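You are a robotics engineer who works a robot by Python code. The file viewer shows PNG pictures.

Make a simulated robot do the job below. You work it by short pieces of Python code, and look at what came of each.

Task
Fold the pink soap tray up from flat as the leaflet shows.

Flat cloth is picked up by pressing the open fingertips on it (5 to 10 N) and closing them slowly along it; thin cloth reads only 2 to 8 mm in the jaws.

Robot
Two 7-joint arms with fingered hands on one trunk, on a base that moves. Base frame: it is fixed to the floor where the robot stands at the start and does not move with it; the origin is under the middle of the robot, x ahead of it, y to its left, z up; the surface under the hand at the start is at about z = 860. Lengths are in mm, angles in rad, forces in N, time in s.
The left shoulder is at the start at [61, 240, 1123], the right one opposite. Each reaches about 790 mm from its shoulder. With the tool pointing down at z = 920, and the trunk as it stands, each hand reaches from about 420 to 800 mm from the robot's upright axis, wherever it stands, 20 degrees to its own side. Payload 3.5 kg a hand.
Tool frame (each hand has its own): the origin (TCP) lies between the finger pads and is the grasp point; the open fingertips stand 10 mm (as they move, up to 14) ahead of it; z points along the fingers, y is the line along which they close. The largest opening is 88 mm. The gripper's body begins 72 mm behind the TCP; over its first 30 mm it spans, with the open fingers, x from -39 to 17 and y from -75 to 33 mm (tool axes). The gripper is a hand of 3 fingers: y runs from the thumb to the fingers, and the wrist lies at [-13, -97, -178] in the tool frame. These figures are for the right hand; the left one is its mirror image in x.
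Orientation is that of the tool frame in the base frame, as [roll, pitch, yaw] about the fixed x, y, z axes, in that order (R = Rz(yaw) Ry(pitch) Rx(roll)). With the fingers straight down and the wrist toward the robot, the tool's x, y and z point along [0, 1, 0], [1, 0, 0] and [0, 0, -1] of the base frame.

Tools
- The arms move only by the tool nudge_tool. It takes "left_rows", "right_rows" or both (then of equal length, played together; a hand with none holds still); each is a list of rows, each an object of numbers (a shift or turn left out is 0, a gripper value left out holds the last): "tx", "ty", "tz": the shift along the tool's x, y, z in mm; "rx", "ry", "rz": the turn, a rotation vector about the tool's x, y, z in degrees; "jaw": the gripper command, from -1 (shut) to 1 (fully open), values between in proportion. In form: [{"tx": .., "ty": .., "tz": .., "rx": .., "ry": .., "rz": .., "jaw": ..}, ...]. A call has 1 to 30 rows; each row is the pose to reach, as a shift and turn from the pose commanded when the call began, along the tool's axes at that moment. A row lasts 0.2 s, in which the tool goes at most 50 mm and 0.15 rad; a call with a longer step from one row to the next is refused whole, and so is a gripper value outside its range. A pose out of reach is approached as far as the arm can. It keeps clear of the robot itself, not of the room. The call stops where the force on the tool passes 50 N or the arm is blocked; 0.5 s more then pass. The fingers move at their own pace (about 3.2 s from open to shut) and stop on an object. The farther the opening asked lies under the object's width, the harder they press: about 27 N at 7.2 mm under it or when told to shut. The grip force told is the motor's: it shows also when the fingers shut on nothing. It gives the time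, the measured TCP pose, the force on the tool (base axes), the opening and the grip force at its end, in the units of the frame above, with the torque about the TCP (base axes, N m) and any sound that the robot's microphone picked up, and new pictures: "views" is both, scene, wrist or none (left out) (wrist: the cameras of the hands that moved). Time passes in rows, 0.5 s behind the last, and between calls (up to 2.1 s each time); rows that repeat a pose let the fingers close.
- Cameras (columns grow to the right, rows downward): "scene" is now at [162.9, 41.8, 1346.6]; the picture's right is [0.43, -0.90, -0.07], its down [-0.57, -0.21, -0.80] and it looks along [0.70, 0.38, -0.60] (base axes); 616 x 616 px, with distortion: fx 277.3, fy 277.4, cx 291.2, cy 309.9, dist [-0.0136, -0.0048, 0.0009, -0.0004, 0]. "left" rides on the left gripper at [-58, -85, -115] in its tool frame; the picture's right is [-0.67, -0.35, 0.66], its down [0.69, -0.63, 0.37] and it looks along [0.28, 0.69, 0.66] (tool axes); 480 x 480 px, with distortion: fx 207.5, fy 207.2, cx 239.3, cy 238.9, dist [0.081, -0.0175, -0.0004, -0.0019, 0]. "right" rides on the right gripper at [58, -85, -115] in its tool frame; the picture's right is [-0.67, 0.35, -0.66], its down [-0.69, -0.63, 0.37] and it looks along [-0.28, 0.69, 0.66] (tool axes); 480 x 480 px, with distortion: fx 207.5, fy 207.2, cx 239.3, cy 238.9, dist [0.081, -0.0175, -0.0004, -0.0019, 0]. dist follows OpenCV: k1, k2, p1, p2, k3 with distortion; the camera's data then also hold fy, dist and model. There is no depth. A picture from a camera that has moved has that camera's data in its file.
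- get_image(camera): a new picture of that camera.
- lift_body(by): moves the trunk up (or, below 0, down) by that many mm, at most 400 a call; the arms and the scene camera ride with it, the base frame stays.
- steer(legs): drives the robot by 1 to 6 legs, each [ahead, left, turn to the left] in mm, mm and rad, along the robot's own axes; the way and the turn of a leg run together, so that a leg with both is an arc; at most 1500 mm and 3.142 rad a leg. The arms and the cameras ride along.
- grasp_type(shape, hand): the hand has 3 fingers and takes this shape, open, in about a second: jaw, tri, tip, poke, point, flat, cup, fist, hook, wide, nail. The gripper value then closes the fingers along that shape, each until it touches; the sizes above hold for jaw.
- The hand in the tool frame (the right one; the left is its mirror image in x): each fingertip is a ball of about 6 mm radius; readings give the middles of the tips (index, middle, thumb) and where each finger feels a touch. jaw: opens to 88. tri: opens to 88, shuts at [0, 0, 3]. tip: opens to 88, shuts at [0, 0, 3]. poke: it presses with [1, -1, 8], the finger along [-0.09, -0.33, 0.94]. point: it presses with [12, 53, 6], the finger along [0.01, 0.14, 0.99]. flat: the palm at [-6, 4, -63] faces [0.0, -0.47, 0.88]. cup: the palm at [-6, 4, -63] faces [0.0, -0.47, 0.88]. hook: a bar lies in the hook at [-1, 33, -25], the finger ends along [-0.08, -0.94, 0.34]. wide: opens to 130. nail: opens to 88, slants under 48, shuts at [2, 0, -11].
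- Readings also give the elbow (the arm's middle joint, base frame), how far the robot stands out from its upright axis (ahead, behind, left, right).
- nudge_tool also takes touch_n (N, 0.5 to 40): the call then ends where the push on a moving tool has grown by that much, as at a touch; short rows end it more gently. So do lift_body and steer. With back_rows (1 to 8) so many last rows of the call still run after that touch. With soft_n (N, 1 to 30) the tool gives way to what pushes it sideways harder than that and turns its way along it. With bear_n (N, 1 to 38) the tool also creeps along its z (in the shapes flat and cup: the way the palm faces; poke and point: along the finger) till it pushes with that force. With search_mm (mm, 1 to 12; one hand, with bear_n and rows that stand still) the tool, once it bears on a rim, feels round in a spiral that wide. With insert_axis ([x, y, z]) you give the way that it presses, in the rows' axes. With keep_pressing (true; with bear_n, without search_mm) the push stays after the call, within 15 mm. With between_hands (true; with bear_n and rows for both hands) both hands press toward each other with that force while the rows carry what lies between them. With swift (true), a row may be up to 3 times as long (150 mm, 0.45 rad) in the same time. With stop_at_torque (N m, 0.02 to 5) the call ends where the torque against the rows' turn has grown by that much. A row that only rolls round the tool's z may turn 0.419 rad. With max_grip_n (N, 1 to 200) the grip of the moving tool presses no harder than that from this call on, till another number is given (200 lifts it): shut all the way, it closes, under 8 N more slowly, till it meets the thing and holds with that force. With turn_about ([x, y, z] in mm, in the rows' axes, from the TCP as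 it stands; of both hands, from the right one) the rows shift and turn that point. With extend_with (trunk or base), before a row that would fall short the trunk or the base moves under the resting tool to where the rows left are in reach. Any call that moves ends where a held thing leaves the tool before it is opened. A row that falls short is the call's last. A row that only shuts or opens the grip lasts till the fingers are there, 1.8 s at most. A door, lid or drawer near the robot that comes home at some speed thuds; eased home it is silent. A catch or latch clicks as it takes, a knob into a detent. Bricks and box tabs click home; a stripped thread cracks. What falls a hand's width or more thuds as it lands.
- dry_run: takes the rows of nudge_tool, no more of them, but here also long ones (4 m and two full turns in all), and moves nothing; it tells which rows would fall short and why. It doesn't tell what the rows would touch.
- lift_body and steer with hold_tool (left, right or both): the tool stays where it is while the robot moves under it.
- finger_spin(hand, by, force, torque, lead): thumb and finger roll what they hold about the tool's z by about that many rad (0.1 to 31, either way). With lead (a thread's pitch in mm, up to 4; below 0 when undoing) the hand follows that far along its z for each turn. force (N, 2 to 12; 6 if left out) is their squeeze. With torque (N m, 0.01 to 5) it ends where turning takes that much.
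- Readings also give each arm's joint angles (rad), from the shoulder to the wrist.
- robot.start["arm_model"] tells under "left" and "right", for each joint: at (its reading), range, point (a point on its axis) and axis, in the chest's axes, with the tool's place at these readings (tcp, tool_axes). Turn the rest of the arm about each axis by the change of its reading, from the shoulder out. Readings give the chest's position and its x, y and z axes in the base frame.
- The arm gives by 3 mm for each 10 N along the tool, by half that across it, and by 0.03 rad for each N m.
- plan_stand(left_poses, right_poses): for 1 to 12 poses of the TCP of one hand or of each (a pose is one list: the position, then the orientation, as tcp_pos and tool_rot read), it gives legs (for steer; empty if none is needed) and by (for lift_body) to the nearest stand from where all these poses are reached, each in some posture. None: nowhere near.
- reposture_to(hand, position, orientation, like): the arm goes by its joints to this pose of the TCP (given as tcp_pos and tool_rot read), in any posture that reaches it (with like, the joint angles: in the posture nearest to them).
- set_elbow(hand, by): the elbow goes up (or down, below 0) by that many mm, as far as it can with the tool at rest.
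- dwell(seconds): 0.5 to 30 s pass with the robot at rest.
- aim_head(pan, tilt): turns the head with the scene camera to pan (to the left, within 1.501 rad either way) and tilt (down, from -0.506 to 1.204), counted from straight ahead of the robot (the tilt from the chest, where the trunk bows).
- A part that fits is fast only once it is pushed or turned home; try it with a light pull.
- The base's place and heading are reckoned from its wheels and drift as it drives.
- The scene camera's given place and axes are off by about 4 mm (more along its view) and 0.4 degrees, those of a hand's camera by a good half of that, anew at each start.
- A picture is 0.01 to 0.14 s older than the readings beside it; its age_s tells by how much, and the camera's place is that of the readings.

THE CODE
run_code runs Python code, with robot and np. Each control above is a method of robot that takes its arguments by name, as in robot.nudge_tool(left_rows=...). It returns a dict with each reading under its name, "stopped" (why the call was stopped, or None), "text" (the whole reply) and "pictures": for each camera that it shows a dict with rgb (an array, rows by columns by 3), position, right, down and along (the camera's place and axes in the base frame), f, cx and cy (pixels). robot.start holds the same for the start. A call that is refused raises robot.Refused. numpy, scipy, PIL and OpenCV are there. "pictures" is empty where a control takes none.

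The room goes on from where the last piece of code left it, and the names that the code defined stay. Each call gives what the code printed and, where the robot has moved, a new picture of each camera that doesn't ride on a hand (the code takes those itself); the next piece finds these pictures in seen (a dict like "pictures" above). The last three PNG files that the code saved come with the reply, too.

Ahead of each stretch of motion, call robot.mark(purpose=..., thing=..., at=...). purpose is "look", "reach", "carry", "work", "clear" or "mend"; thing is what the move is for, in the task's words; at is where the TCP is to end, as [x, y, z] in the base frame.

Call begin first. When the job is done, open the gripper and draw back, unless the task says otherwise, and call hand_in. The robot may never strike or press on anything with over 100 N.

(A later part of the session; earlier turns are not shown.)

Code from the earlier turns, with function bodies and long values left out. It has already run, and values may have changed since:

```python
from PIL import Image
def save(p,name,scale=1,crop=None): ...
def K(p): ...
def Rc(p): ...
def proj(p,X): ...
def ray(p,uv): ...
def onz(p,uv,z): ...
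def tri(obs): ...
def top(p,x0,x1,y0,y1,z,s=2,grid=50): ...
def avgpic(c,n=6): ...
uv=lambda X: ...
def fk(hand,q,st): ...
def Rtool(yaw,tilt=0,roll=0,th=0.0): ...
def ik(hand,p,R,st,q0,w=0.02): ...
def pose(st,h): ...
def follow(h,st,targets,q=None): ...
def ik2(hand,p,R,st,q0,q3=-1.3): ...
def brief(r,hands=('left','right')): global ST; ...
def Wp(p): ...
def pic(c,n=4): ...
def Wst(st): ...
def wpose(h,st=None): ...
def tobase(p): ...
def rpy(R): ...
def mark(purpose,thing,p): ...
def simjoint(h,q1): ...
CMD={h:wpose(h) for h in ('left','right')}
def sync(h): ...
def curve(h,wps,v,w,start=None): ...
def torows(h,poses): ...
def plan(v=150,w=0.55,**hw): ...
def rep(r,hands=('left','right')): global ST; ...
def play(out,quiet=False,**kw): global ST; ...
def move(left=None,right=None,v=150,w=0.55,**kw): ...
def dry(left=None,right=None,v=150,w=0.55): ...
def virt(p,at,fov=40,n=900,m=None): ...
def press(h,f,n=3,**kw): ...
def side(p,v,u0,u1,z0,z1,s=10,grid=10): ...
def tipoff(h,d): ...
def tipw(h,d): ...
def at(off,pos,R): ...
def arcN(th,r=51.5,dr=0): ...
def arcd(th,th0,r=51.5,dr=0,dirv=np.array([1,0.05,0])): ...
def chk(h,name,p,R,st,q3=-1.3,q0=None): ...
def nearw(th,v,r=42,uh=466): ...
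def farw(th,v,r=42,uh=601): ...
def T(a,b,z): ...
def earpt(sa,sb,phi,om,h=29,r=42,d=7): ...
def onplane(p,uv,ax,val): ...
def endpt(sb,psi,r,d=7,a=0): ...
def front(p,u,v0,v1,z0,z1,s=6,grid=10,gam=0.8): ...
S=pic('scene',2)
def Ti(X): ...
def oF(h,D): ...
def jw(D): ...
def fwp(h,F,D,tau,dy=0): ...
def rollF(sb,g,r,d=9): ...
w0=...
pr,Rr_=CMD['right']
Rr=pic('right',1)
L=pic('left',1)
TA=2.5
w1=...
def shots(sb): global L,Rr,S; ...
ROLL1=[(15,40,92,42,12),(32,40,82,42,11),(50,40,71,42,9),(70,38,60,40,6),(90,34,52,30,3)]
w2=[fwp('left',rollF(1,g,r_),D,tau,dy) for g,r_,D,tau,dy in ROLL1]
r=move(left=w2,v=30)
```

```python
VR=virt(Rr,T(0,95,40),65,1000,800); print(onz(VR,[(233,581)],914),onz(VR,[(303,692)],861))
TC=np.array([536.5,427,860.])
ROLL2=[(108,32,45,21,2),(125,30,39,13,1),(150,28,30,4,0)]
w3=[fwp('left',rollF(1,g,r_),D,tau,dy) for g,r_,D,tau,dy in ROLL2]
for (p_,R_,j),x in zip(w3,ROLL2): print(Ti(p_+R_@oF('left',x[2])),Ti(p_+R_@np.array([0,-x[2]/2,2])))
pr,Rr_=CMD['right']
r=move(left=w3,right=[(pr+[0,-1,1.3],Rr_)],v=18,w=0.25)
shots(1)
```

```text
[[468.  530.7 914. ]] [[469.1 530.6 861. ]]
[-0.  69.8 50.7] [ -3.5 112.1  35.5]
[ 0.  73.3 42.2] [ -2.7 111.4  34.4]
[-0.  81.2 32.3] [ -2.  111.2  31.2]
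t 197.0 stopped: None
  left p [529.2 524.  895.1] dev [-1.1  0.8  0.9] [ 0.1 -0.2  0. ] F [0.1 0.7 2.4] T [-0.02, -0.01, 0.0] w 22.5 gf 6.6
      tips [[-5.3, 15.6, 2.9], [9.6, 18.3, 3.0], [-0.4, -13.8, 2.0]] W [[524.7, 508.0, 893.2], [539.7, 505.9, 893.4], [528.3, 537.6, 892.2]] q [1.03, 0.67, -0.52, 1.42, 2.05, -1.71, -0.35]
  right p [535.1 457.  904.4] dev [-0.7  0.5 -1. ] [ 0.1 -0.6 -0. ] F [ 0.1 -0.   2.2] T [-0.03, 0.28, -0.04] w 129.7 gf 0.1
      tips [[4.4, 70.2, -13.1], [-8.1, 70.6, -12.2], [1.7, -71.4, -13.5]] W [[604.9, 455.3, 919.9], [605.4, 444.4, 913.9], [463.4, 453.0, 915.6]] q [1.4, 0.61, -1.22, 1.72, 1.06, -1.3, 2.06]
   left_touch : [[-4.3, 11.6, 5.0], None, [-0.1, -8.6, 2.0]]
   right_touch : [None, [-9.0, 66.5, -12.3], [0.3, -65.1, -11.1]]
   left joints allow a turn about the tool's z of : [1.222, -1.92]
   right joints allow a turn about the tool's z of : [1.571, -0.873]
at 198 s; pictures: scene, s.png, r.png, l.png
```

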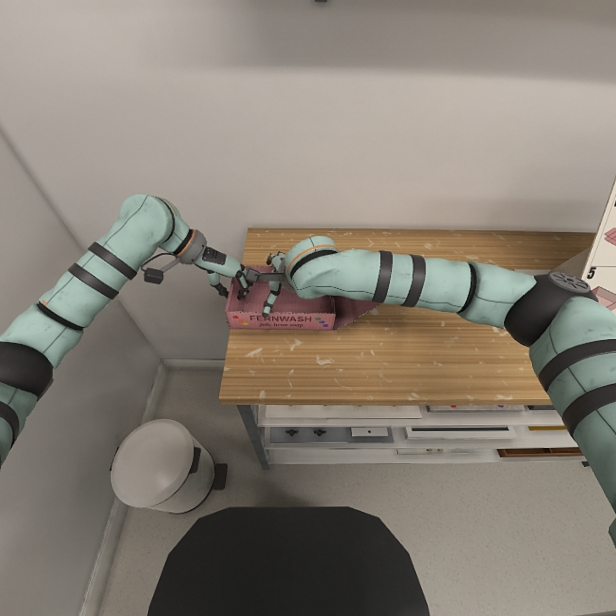

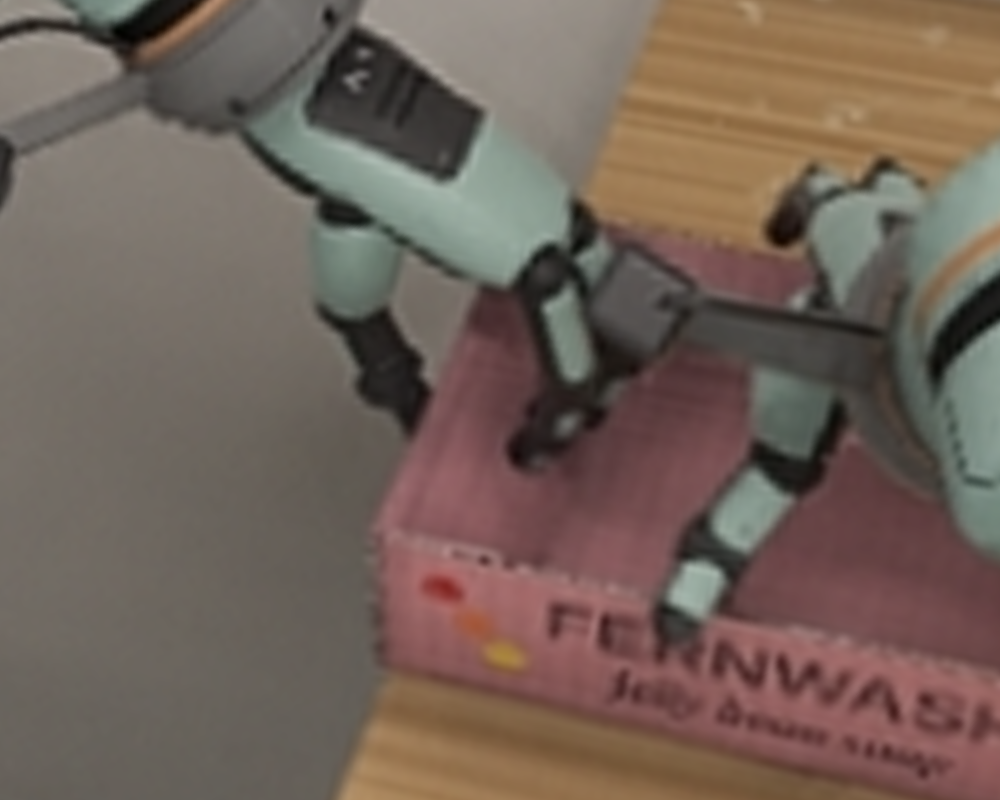

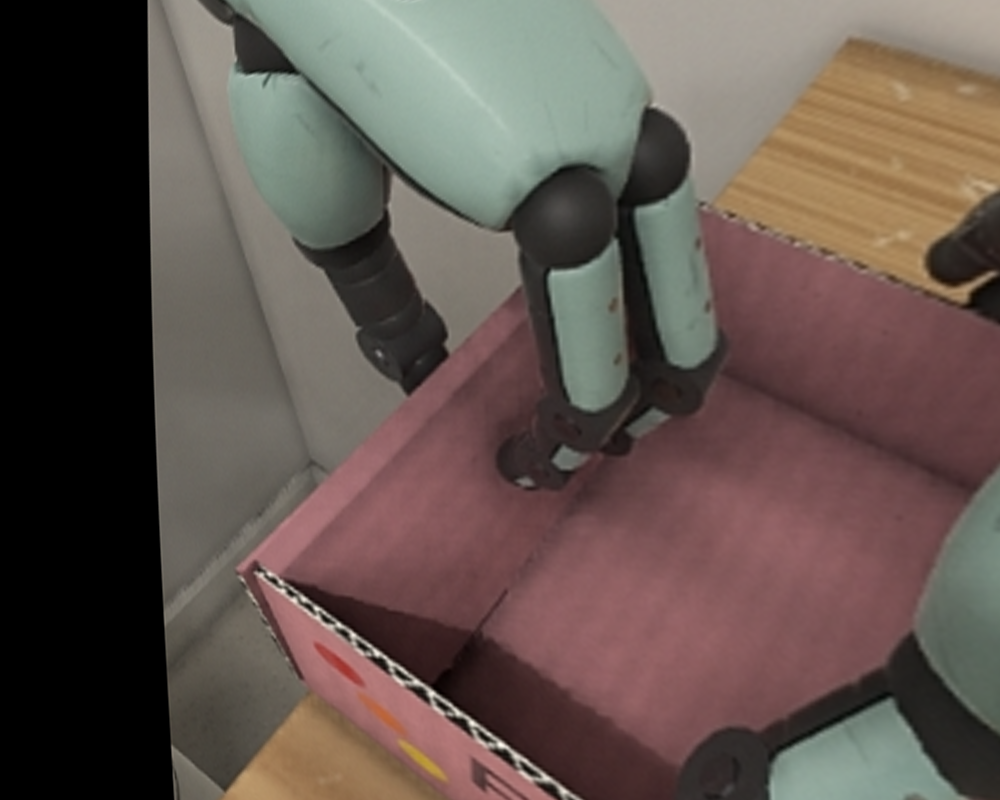

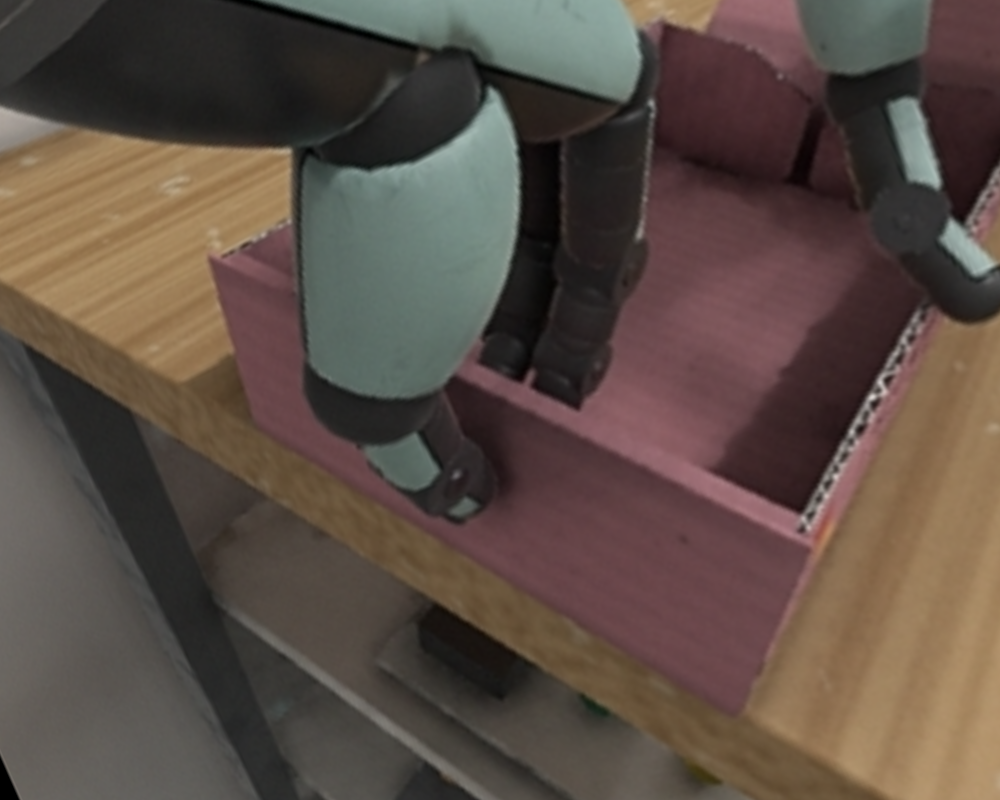

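```python
Rq=Rtool(TA-90,0); sync('left'); pl,_=CMD['left']
r=move(left=[([pl[0]-0.1,526.5,891.5],Rtool(TA-90,2),jw(22)),([pl[0]-0.2,528.5,889],Rq,-1.0)],v=8,max_grip_n=15)
print(r['text'][-500:])
r=robot.nudge_tool(left_rows=[{'jaw':-1.0}]); rep(r)
shots(1)
```

```text
t 199.0 stopped: None
  left p [529.3 525.1 891.8] dev [ 0.2 -3.4  2.8] [-0.6 -0.1 -0.3] F [ 0.3 -2.7 11.2] T [-0.13, -0.04, -0.03] w 15.4 gf 15.4
      tips [[-4.4, 10.4, 2.4], [9.1, 12.9, 2.4], [0.0, -10.3, 1.1]] W [[525.3, 514.5, 889.5], [538.9, 512.5, 889.5], [528.9, 535.4, 890.6]] q [1.06, 0.67, -0.55, 1.41, 2.04, -1.73, -0.32]
   left_touch : [[-4.6, 9.1, 4.4], [10.5, 10.1, 5.5], [-0.2, -6.2, 0.7]]
   right_touch : [None, [-8.9, 66.3, -10.8], [1.3, -64.8, -11.9]]
   left joints allow a turn about the tool's z of : [1.222, -1.745]
.9, 66.3, -10.8], [1.3, -64.8, -11.9]]
right_joint angles: [1.403, 0.613, -1.222, 1.719, 1.051, -1.293, 2.051]
right_elbow: [320.8, 166.8, 1069.4]
left joints allow a turn about the tool's z of: [1.222, -1.745]
trunk travel left (down, up): [-206.0, 249.0]
robot x, y, heading: [-107.2, 386.5, 0.231]
stands out: [637.0, 260.0, 441.0, 367.0]
chest position: [-86.9, 392.5, 1127.7]
chest axes: [[0.9597, 0.2269, -0.1656], [-0.23, 0.9732, 0.0004], [0.1613, 0.0377, 0.9862]]
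head pan, tilt: [0.0, 0.721]
t 199.3 stopped: None
  left p [529.3 525.1 891.9] dev [ 0.2 -3.4  2.9] [-0.6 -0.1 -0.3] F [ 0.8 -3.3 12.1] T [-0.16, -0.04, -0.02] w 15.4 gf 15.2
      tips [[-4.4, 10.4, 2.4], [9.1, 12.9, 2.4], [0.0, -10.3, 1.1]] W [[525.3, 514.5, 889.6], [538.9, 512.5, 889.6], [528.9, 535.4, 890.7]] q [1.06, 0.67, -0.55, 1.41, 2.04, -1.73, -0.32]
  right p [533.6 455.4 904.1] dev [-2.2 -1.1 -1.3] [ 0.2 -0.7  0.1] F [ 1.  -0.   3.7] T [0.01, 0.18, 0.07] w 129.7 gf 0.1
      tips [[4.4, 70.2, -13.1], [-9.7, 70.7, -11.3], [2.7, -70.5, -14.3]] W [[603.4, 453.8, 919.7], [604.1, 441.7, 912.2], [462.7, 451.9, 916.3]] q [1.4, 0.61, -1.22, 1.72, 1.05, -1.29, 2.05]
   left_mean force : [1.02, -2.14, 11.74]
   left_touch : [[-5.6, 8.2, 4.8], [11.3, 9.4, 6.3], [-0.1, -5.5, 0.7]]
   right_mean force : [0.31, -0.39, 2.49]
   right_touch : [None, [-8.7, 66.4, -10.7], [1.3, -65.4, -12.2]]
   left joints allow a turn about the tool's z of : [1.222, -1.745]
at 199 s; pictures: scene, s.png, r.png, l.png
```

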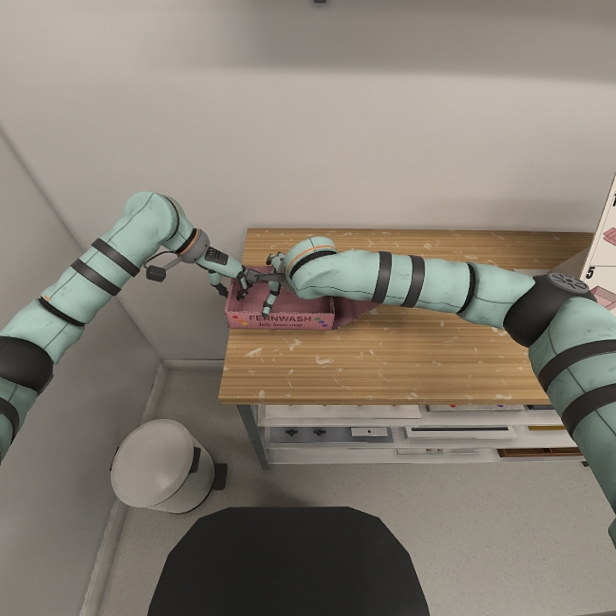

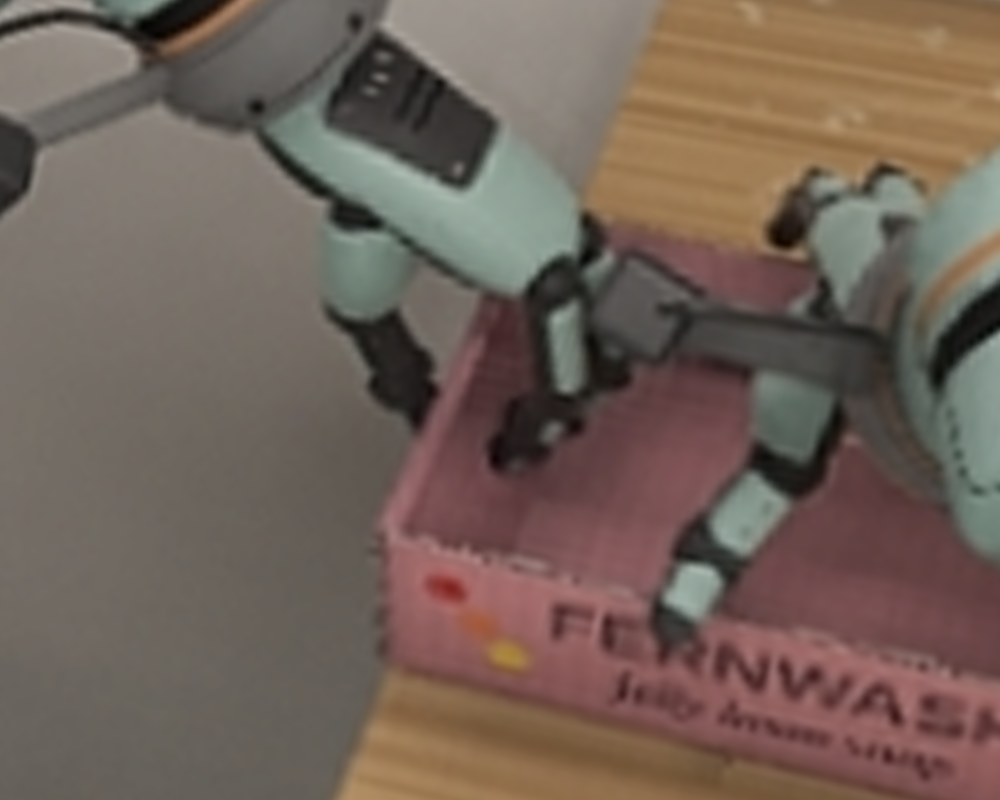

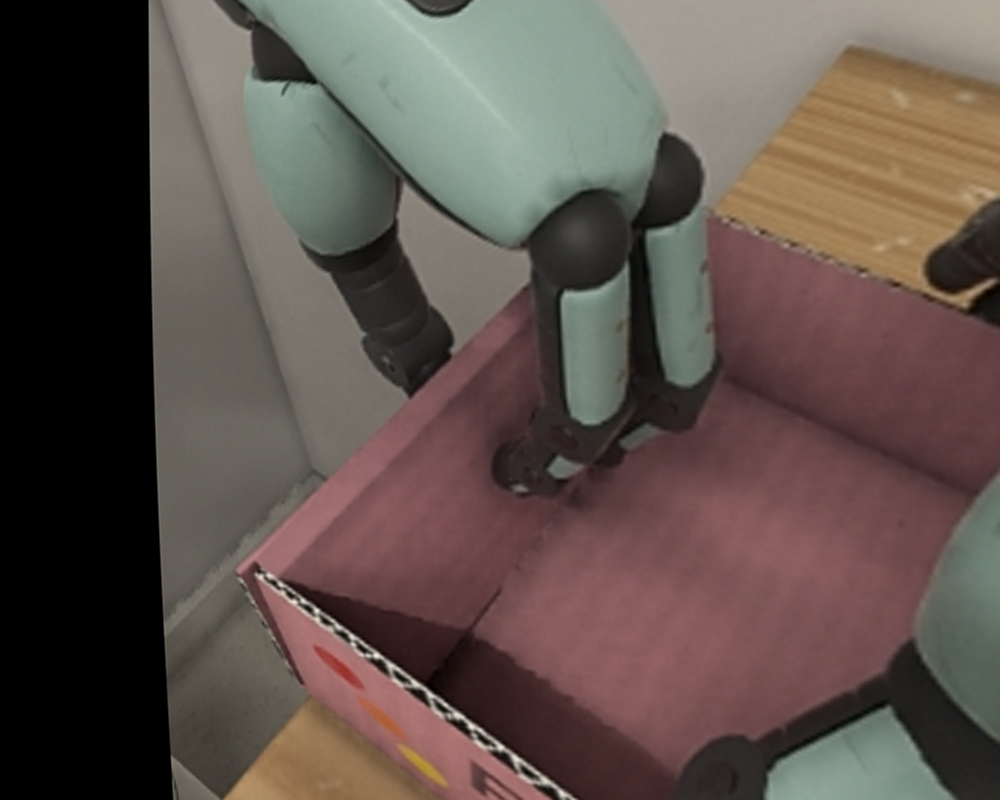

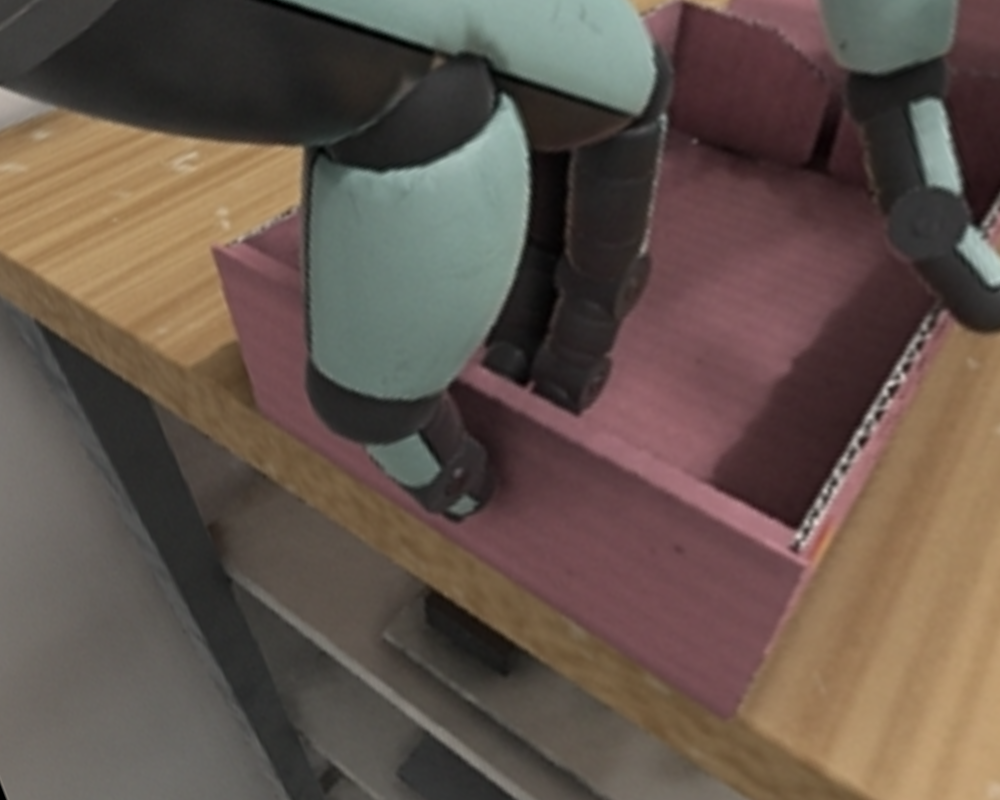

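```python
pl,Rl=CMD['left']
r=move(left=[(pl+[0,-1.0,4.2],Rtool(TA-90,3),-1.0)],v=5)
print([l for l in r['text'].split('\n') if 'sound' in l.lower() or 'click' in l.lower()])
shots(1)
```

```text
t 200.6 stopped: None
  left p [529.3 525.2 893.7] dev [ 0.3 -2.3  0.5] [-0.   0.2  0.1] F [ 0.7 -0.8  2.4] T [-0.06, -0.02, 0.03] w 15.4 gf 14.8
      tips [[-4.4, 10.4, 2.4], [9.1, 12.9, 2.4], [-0.6, -8.7, 0.9]] W [[525.4, 514.5, 891.9], [539.0, 512.6, 891.9], [528.3, 533.8, 892.3]] q [1.04, 0.67, -0.53, 1.41, 2.05, -1.72, -0.35]
   left_touch : [[-5.2, 8.2, 4.4], [10.1, 8.2, 3.2], [0.0, -4.8, 2.1]]
   right_touch : [None, [-11.0, 65.9, -10.7], [0.1, -65.9, -11.7]]
   left joints allow a turn about the tool's z of : [1.222, -1.92]
[]
at 201 s; pictures: scene, s.png, r.png, l.png
```

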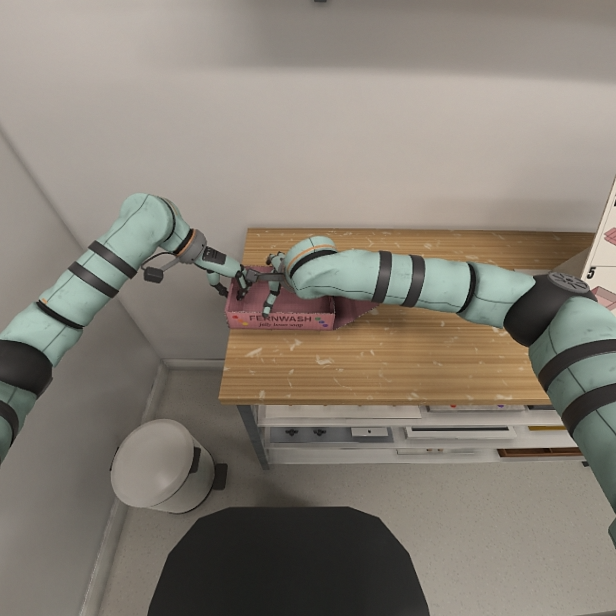

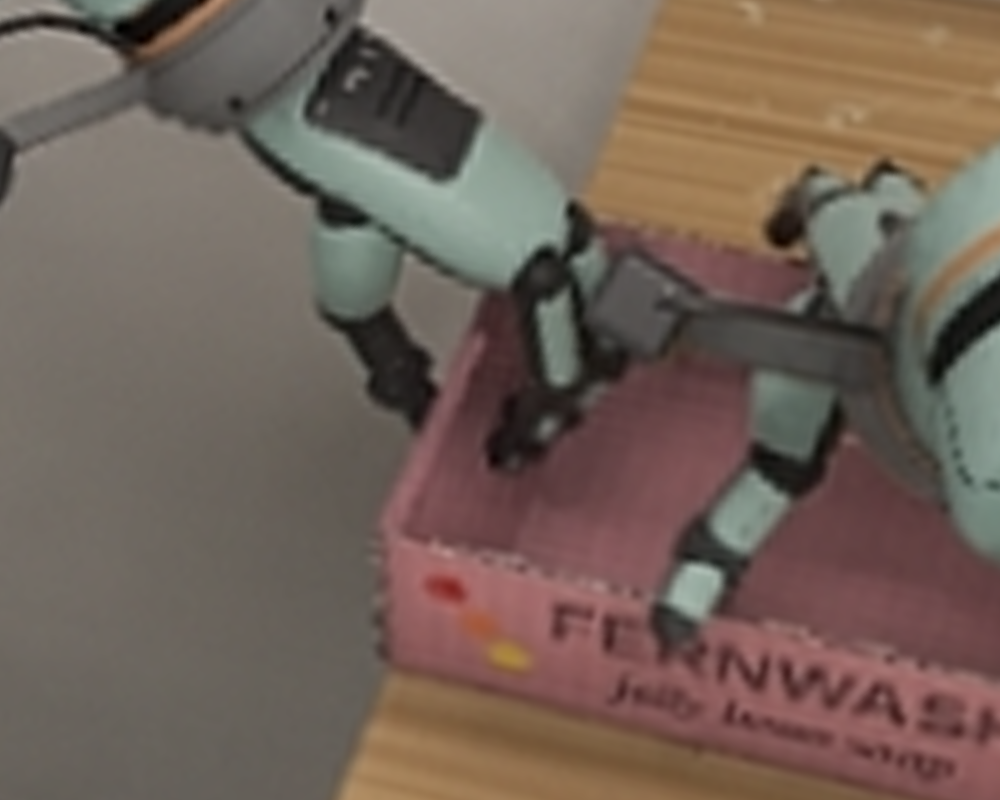

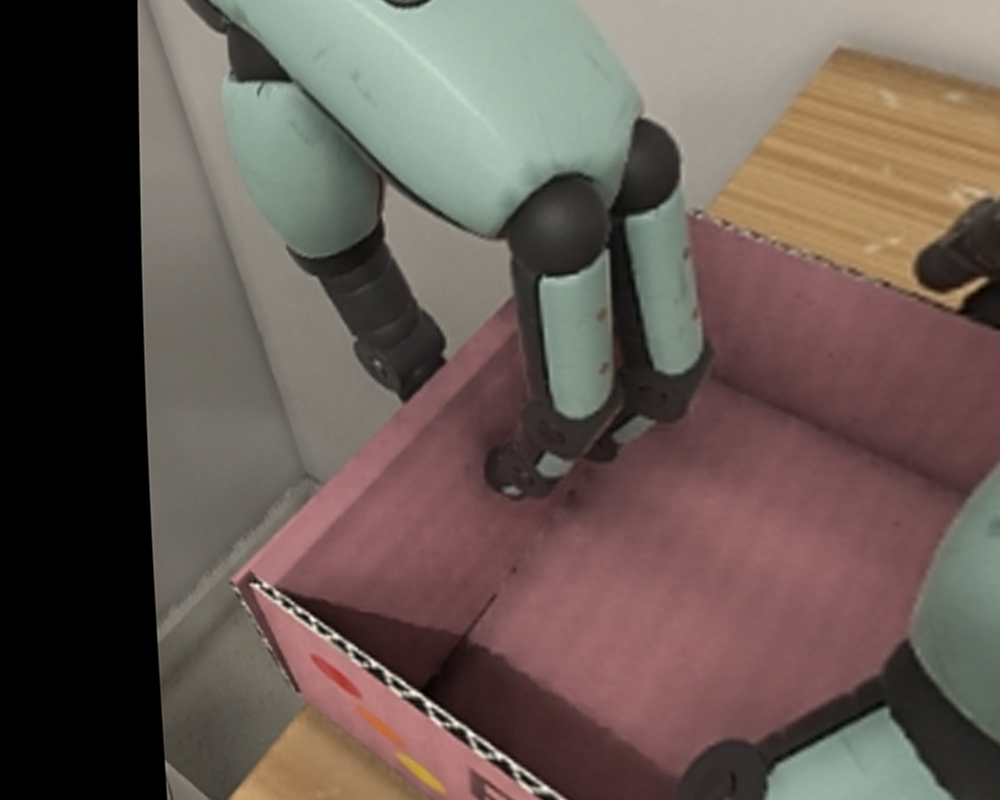

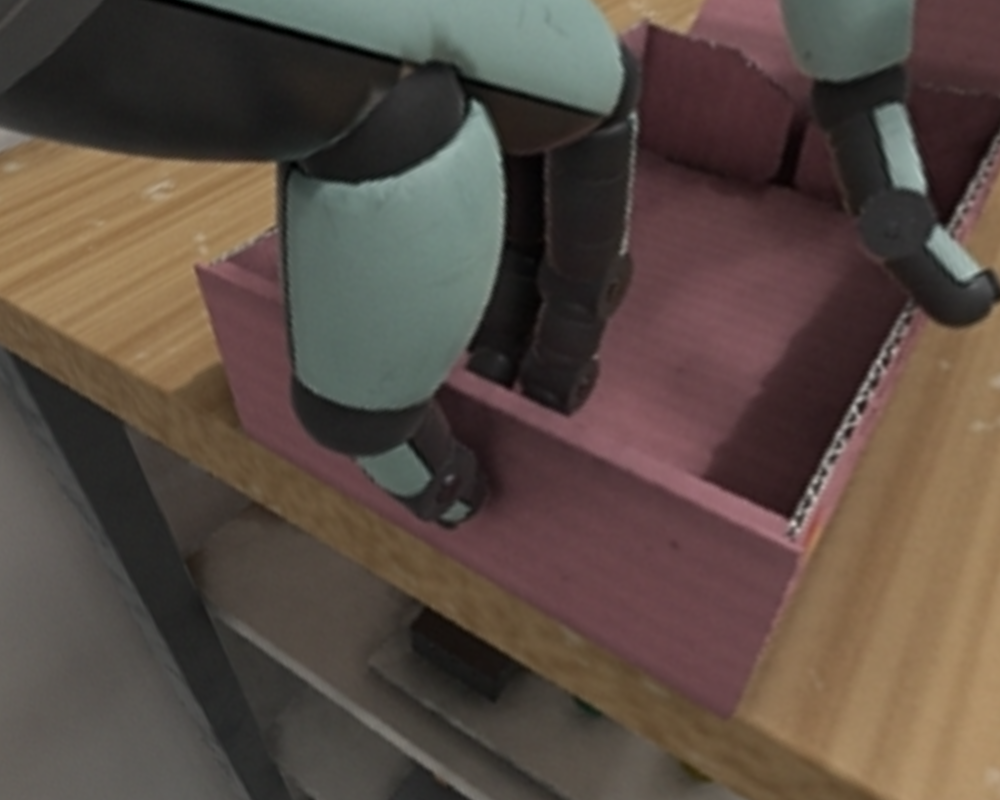

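```python
Rr=pic('right',8); S=pic('scene',8)
def enh(im):
    im=im.astype(float); lo,hi=np.percentile(im,1),np.percentile(im,99); return np.clip((im-lo)/(hi-lo)*255,0,255).astype(np.uint8)
Image.fromarray(np.hstack([enh(top(Rr,455,615,490,570,862,7,10)),enh(top(Rr,455,615,480,560,914,7,10))])).save('r.png')
Image.fromarray(enh(virt(Rr,T(-30,95,15),32,1100,900)['rgb'])).save('l.png')
print(Rr['position'])
```

```text
[ 444.   461.6 1028.6]
at 201 s; pictures: r.png, l.png
```

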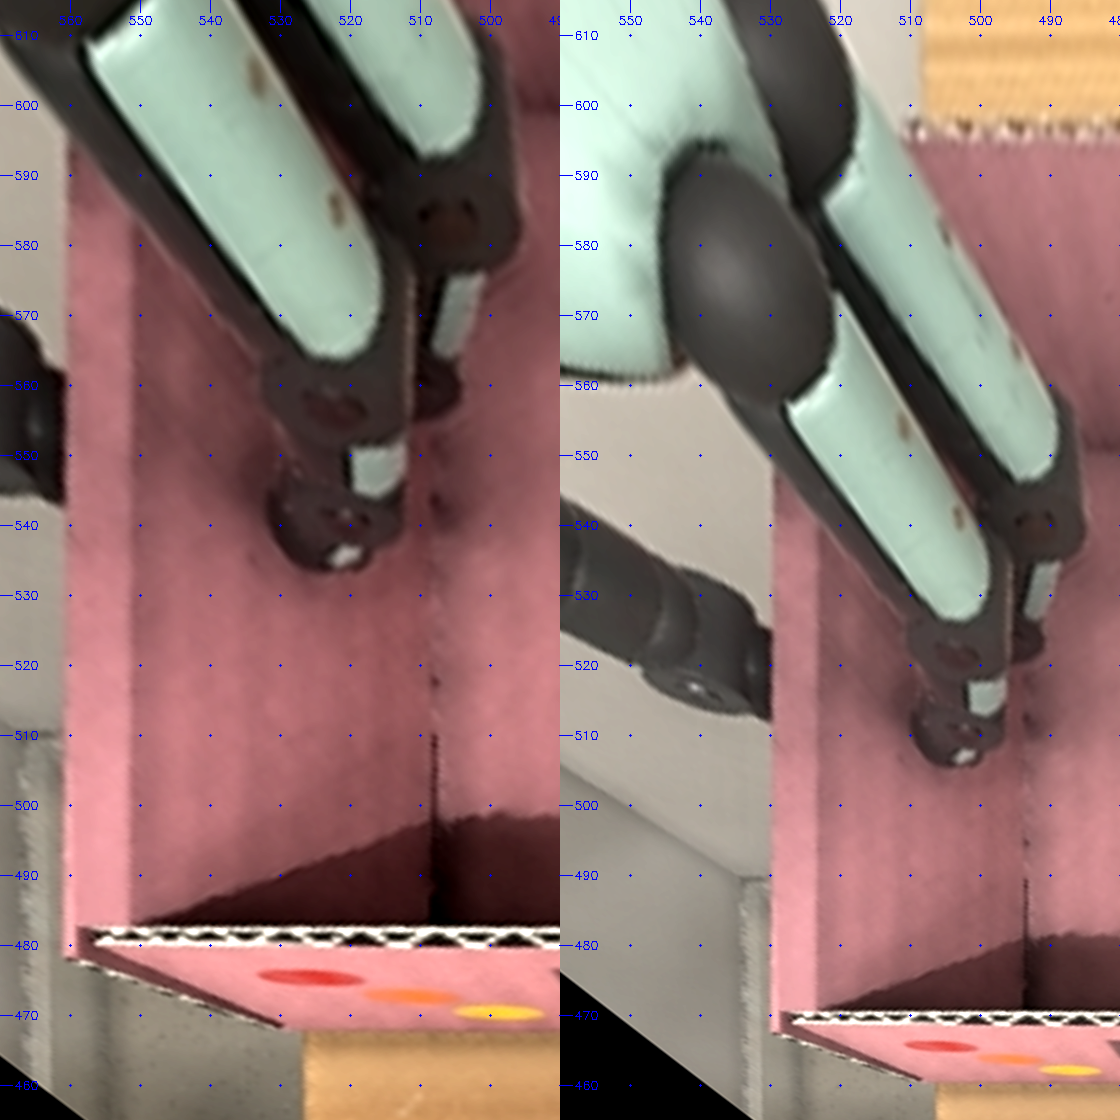

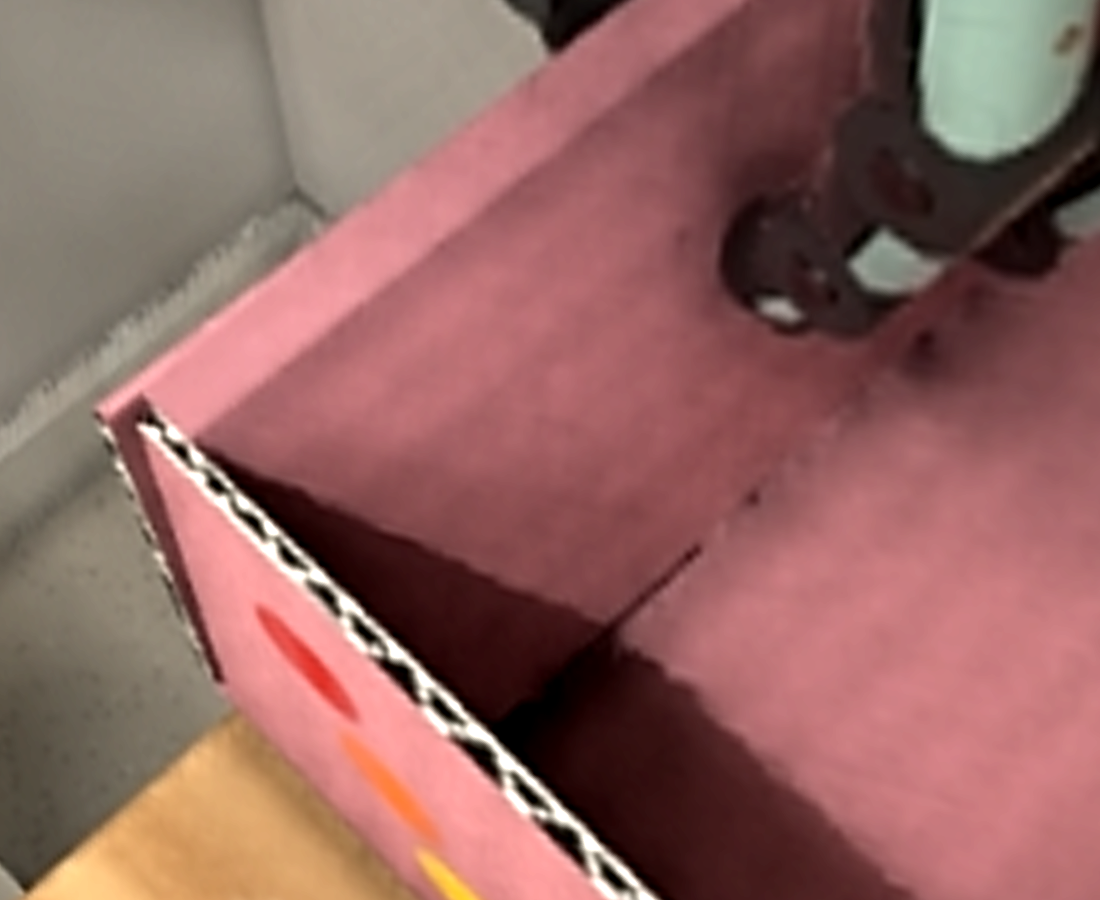

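```python
def snd(r): print('SOUND:',[l for l in r['text'].split('\n') if any(w in l.lower() for w in ('sound','click','heard','thud','crack'))])
TA=0.3; TC=np.array([534,424,860.])
sync('left'); pl,Rl=CMD['left']; piv=np.array([0,-4.5,2.]); c=pl+Rl@piv
Rq=Rtool(TA-90,17)
r=move(left=[(at(piv,c+[0,0,0.6],Rq),Rq,-1.0)],w=0.15,max_grip_n=20); snd(r)
shots(1)
```

```text
t 202.9 stopped: None
  left p [528.  528.5 894.2] dev [-1.1  2.7 -1.1] [ 0.1  0.1 -0.3] F [2.1 1.4 0.3] T [0.08, 0.03, 0.02] w 13.1 gf 19.9
      tips [[-5.1, 10.2, 2.5], [8.9, 10.7, 2.1], [-1.3, -6.6, 1.5]] W [[522.9, 518.1, 894.8], [536.9, 517.7, 895.3], [526.7, 534.4, 890.8]] q [0.94, 0.64, -0.4, 1.35, 2.19, -1.68, -0.55]
   left_touch : [[-5.2, 6.2, 2.0], [9.4, 6.5, 1.8], [-1.0, -3.0, 2.0]]
   right_touch : [None, None, [1.4, -65.2, -11.1]]
   left joints allow a turn about the tool's z of : [1.222, -2.443]
SOUND: []
at 204 s; pictures: scene, s.png, r.png, l.png
```

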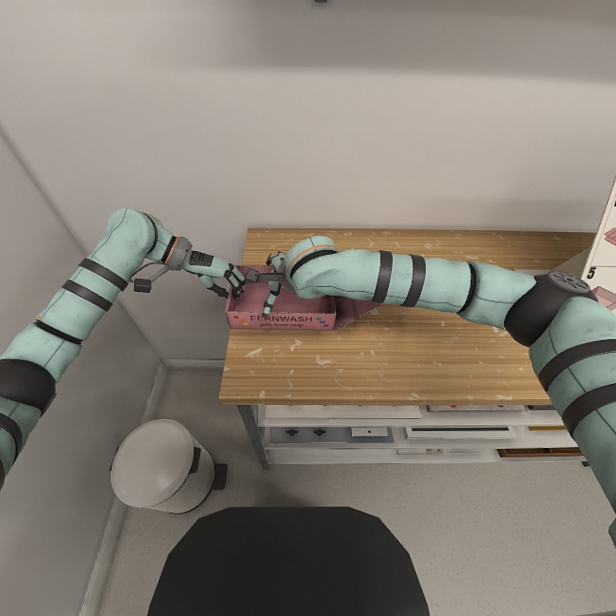

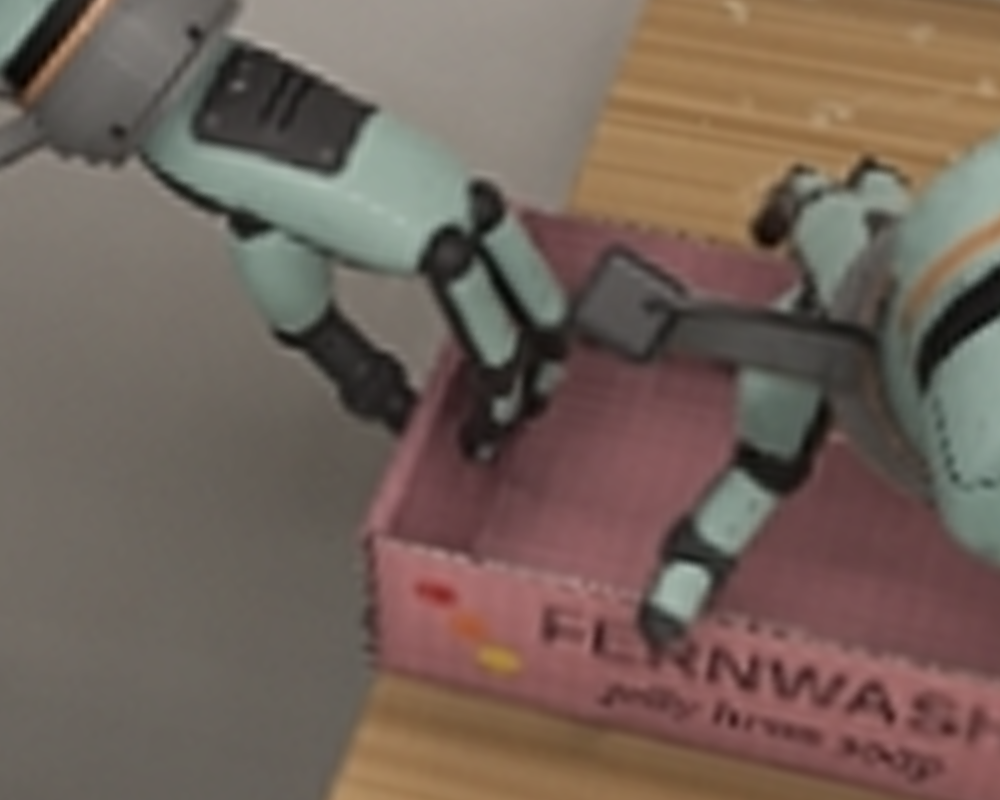

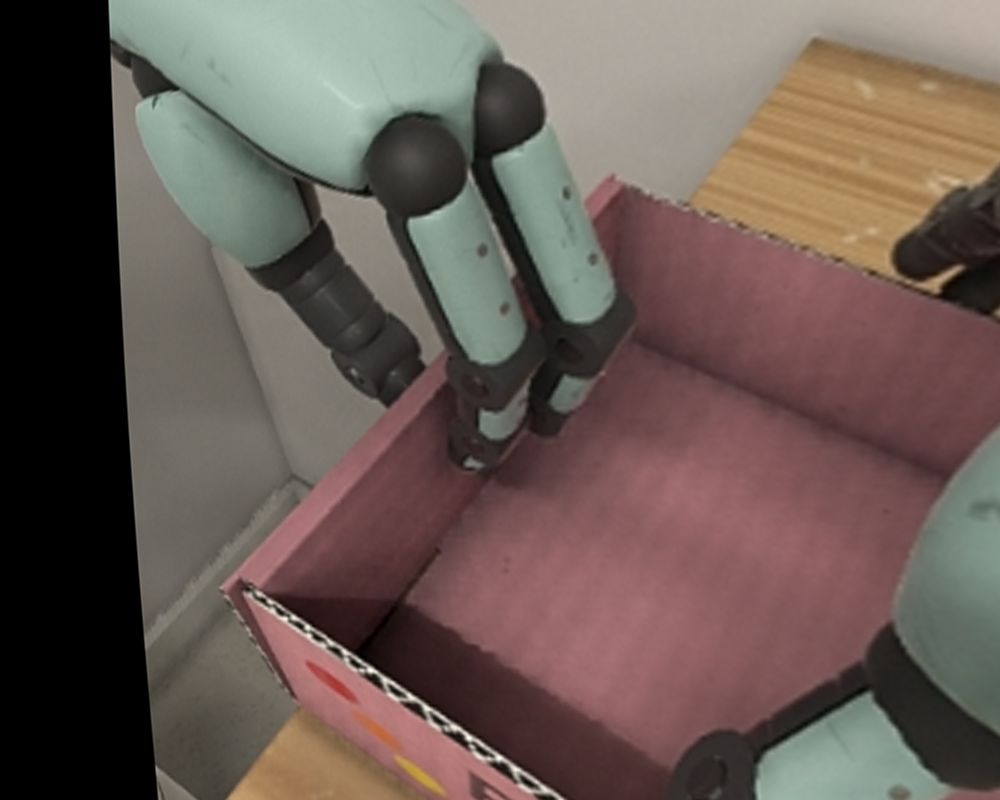

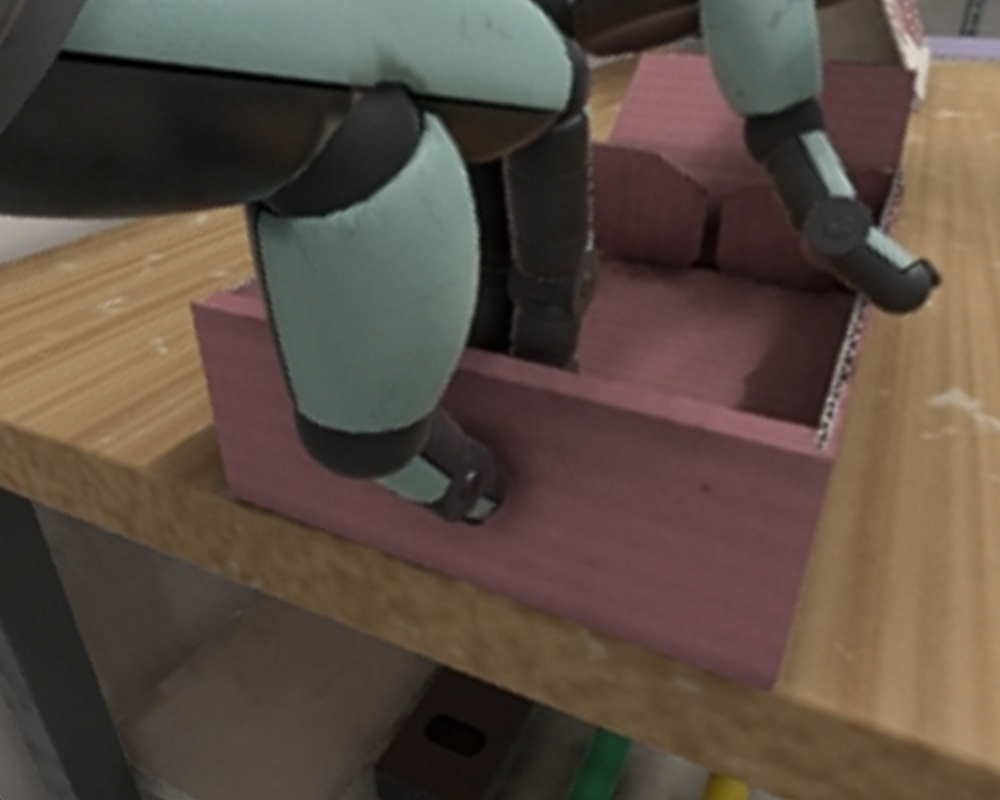

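```python
sync('left'); pl,Rl=CMD['left']; piv=np.array([0,-2.5,2.]); c=pl+Rl@piv
Rq=Rtool(TA-90,-5)
r=move(left=[(at(piv,c+[0,0,-2.0],Rq),Rq,-1.0)],w=0.2); snd(r)
shots(1)
```

```text
t 205.9 stopped: None
  left p [528.4 527.2 893.1] dev [ 0.4 -0.5  1.8] [0.1 0.1 0.4] F [2.  1.3 6. ] T [-0.07, -0.02, 0.02] w 7.3 gf 19.9
      tips [[-6.1, 5.2, 2.4], [9.4, 6.5, 0.7], [-0.7, -7.3, 1.9]] W [[522.4, 522.2, 890.3], [537.9, 520.9, 891.8], [527.6, 534.7, 891.9]] q [1.12, 0.67, -0.62, 1.4, 2.04, -1.78, -0.28]
   left_touch : [[-6.2, 2.7, 1.4], [9.4, 3.5, 0.8], [-1.4, -2.6, 1.5]]
   right_touch : [None, [-9.0, 66.8, -11.2], [-0.2, -64.3, -12.7]]
   left joints allow a turn about the tool's z of : [1.222, -1.571]
SOUND: []
at 206 s; pictures: scene, s.png, r.png, l.png
```

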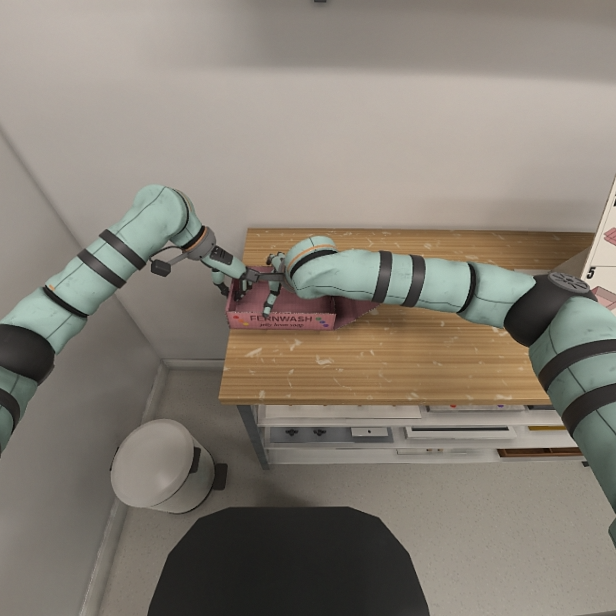

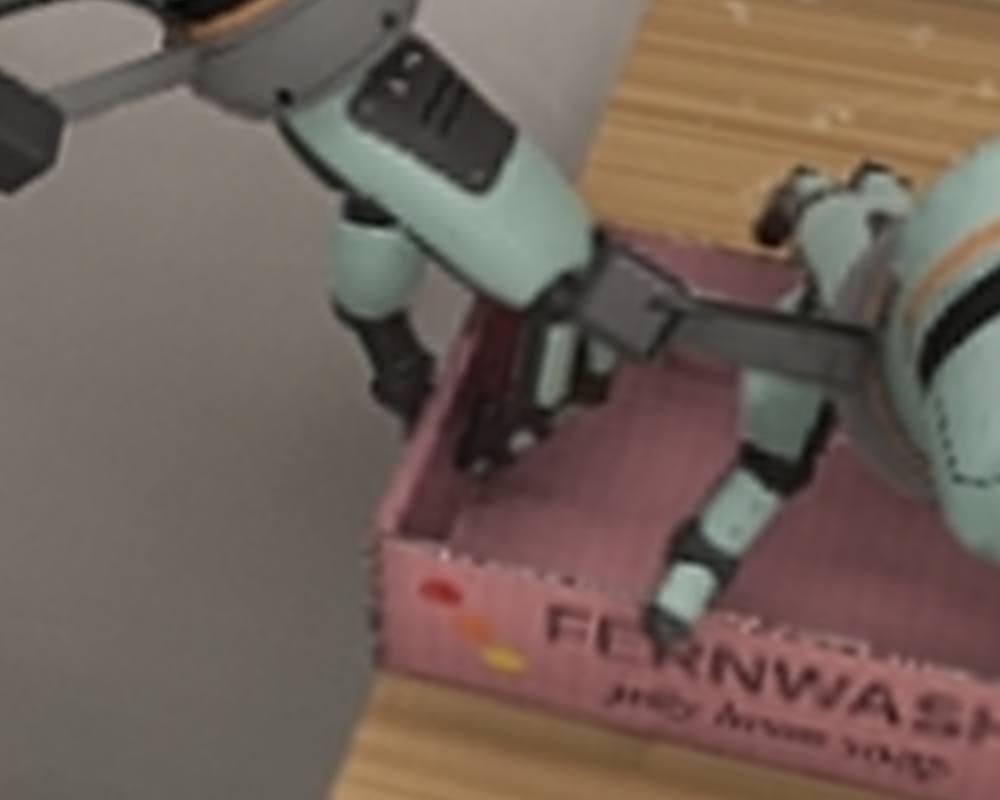

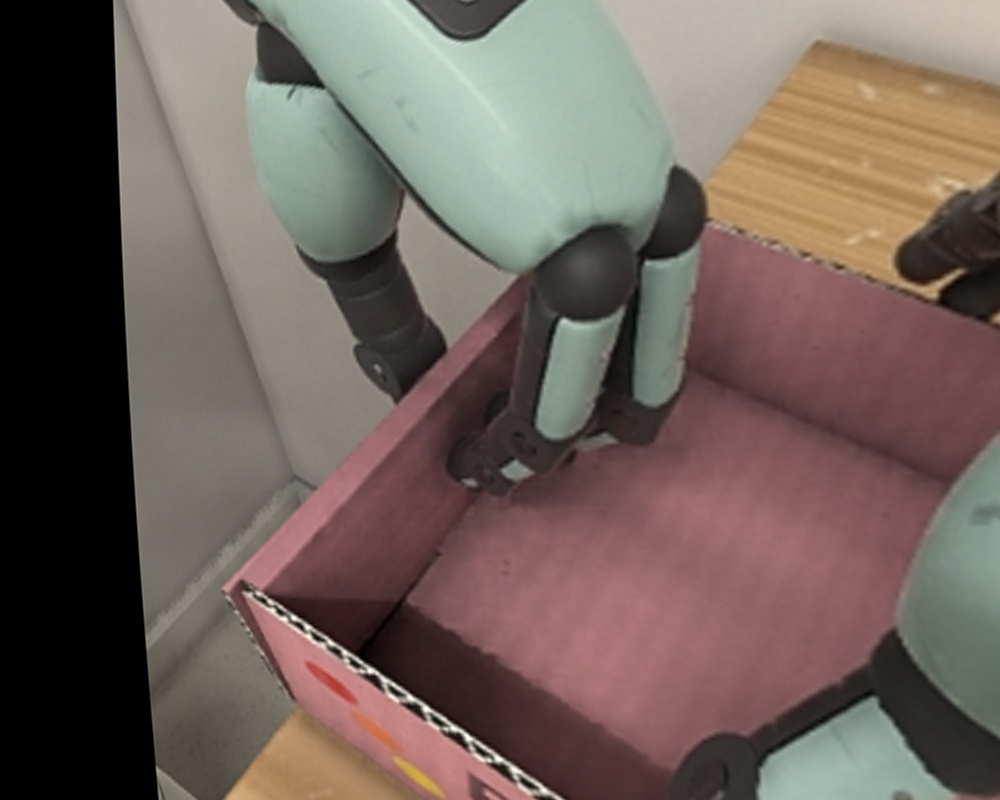

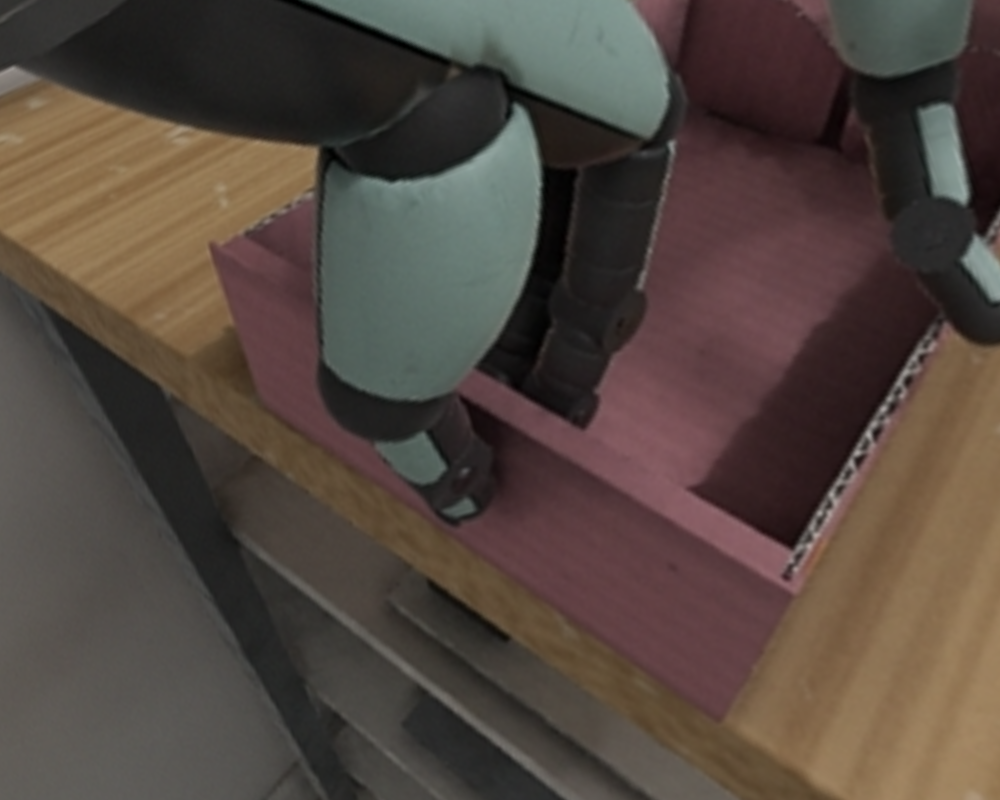

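```python
shots(1)
print(wpose('left'),wpose('right'))
```

```text
(array([528.4, 527.2, 893.1]), array([[ 1. ,  0. , -0. ],
       [ 0. , -1. ,  0.1],
       [-0. , -0.1, -1. ]])) (array([535. , 454.8, 902.9]), array([[-0. ,  1. ,  0. ],
       [ 0.9, -0. ,  0.4],
       [ 0.4,  0. , -0.9]]))
at 206 s; pictures: s.png, r.png, l.png
```

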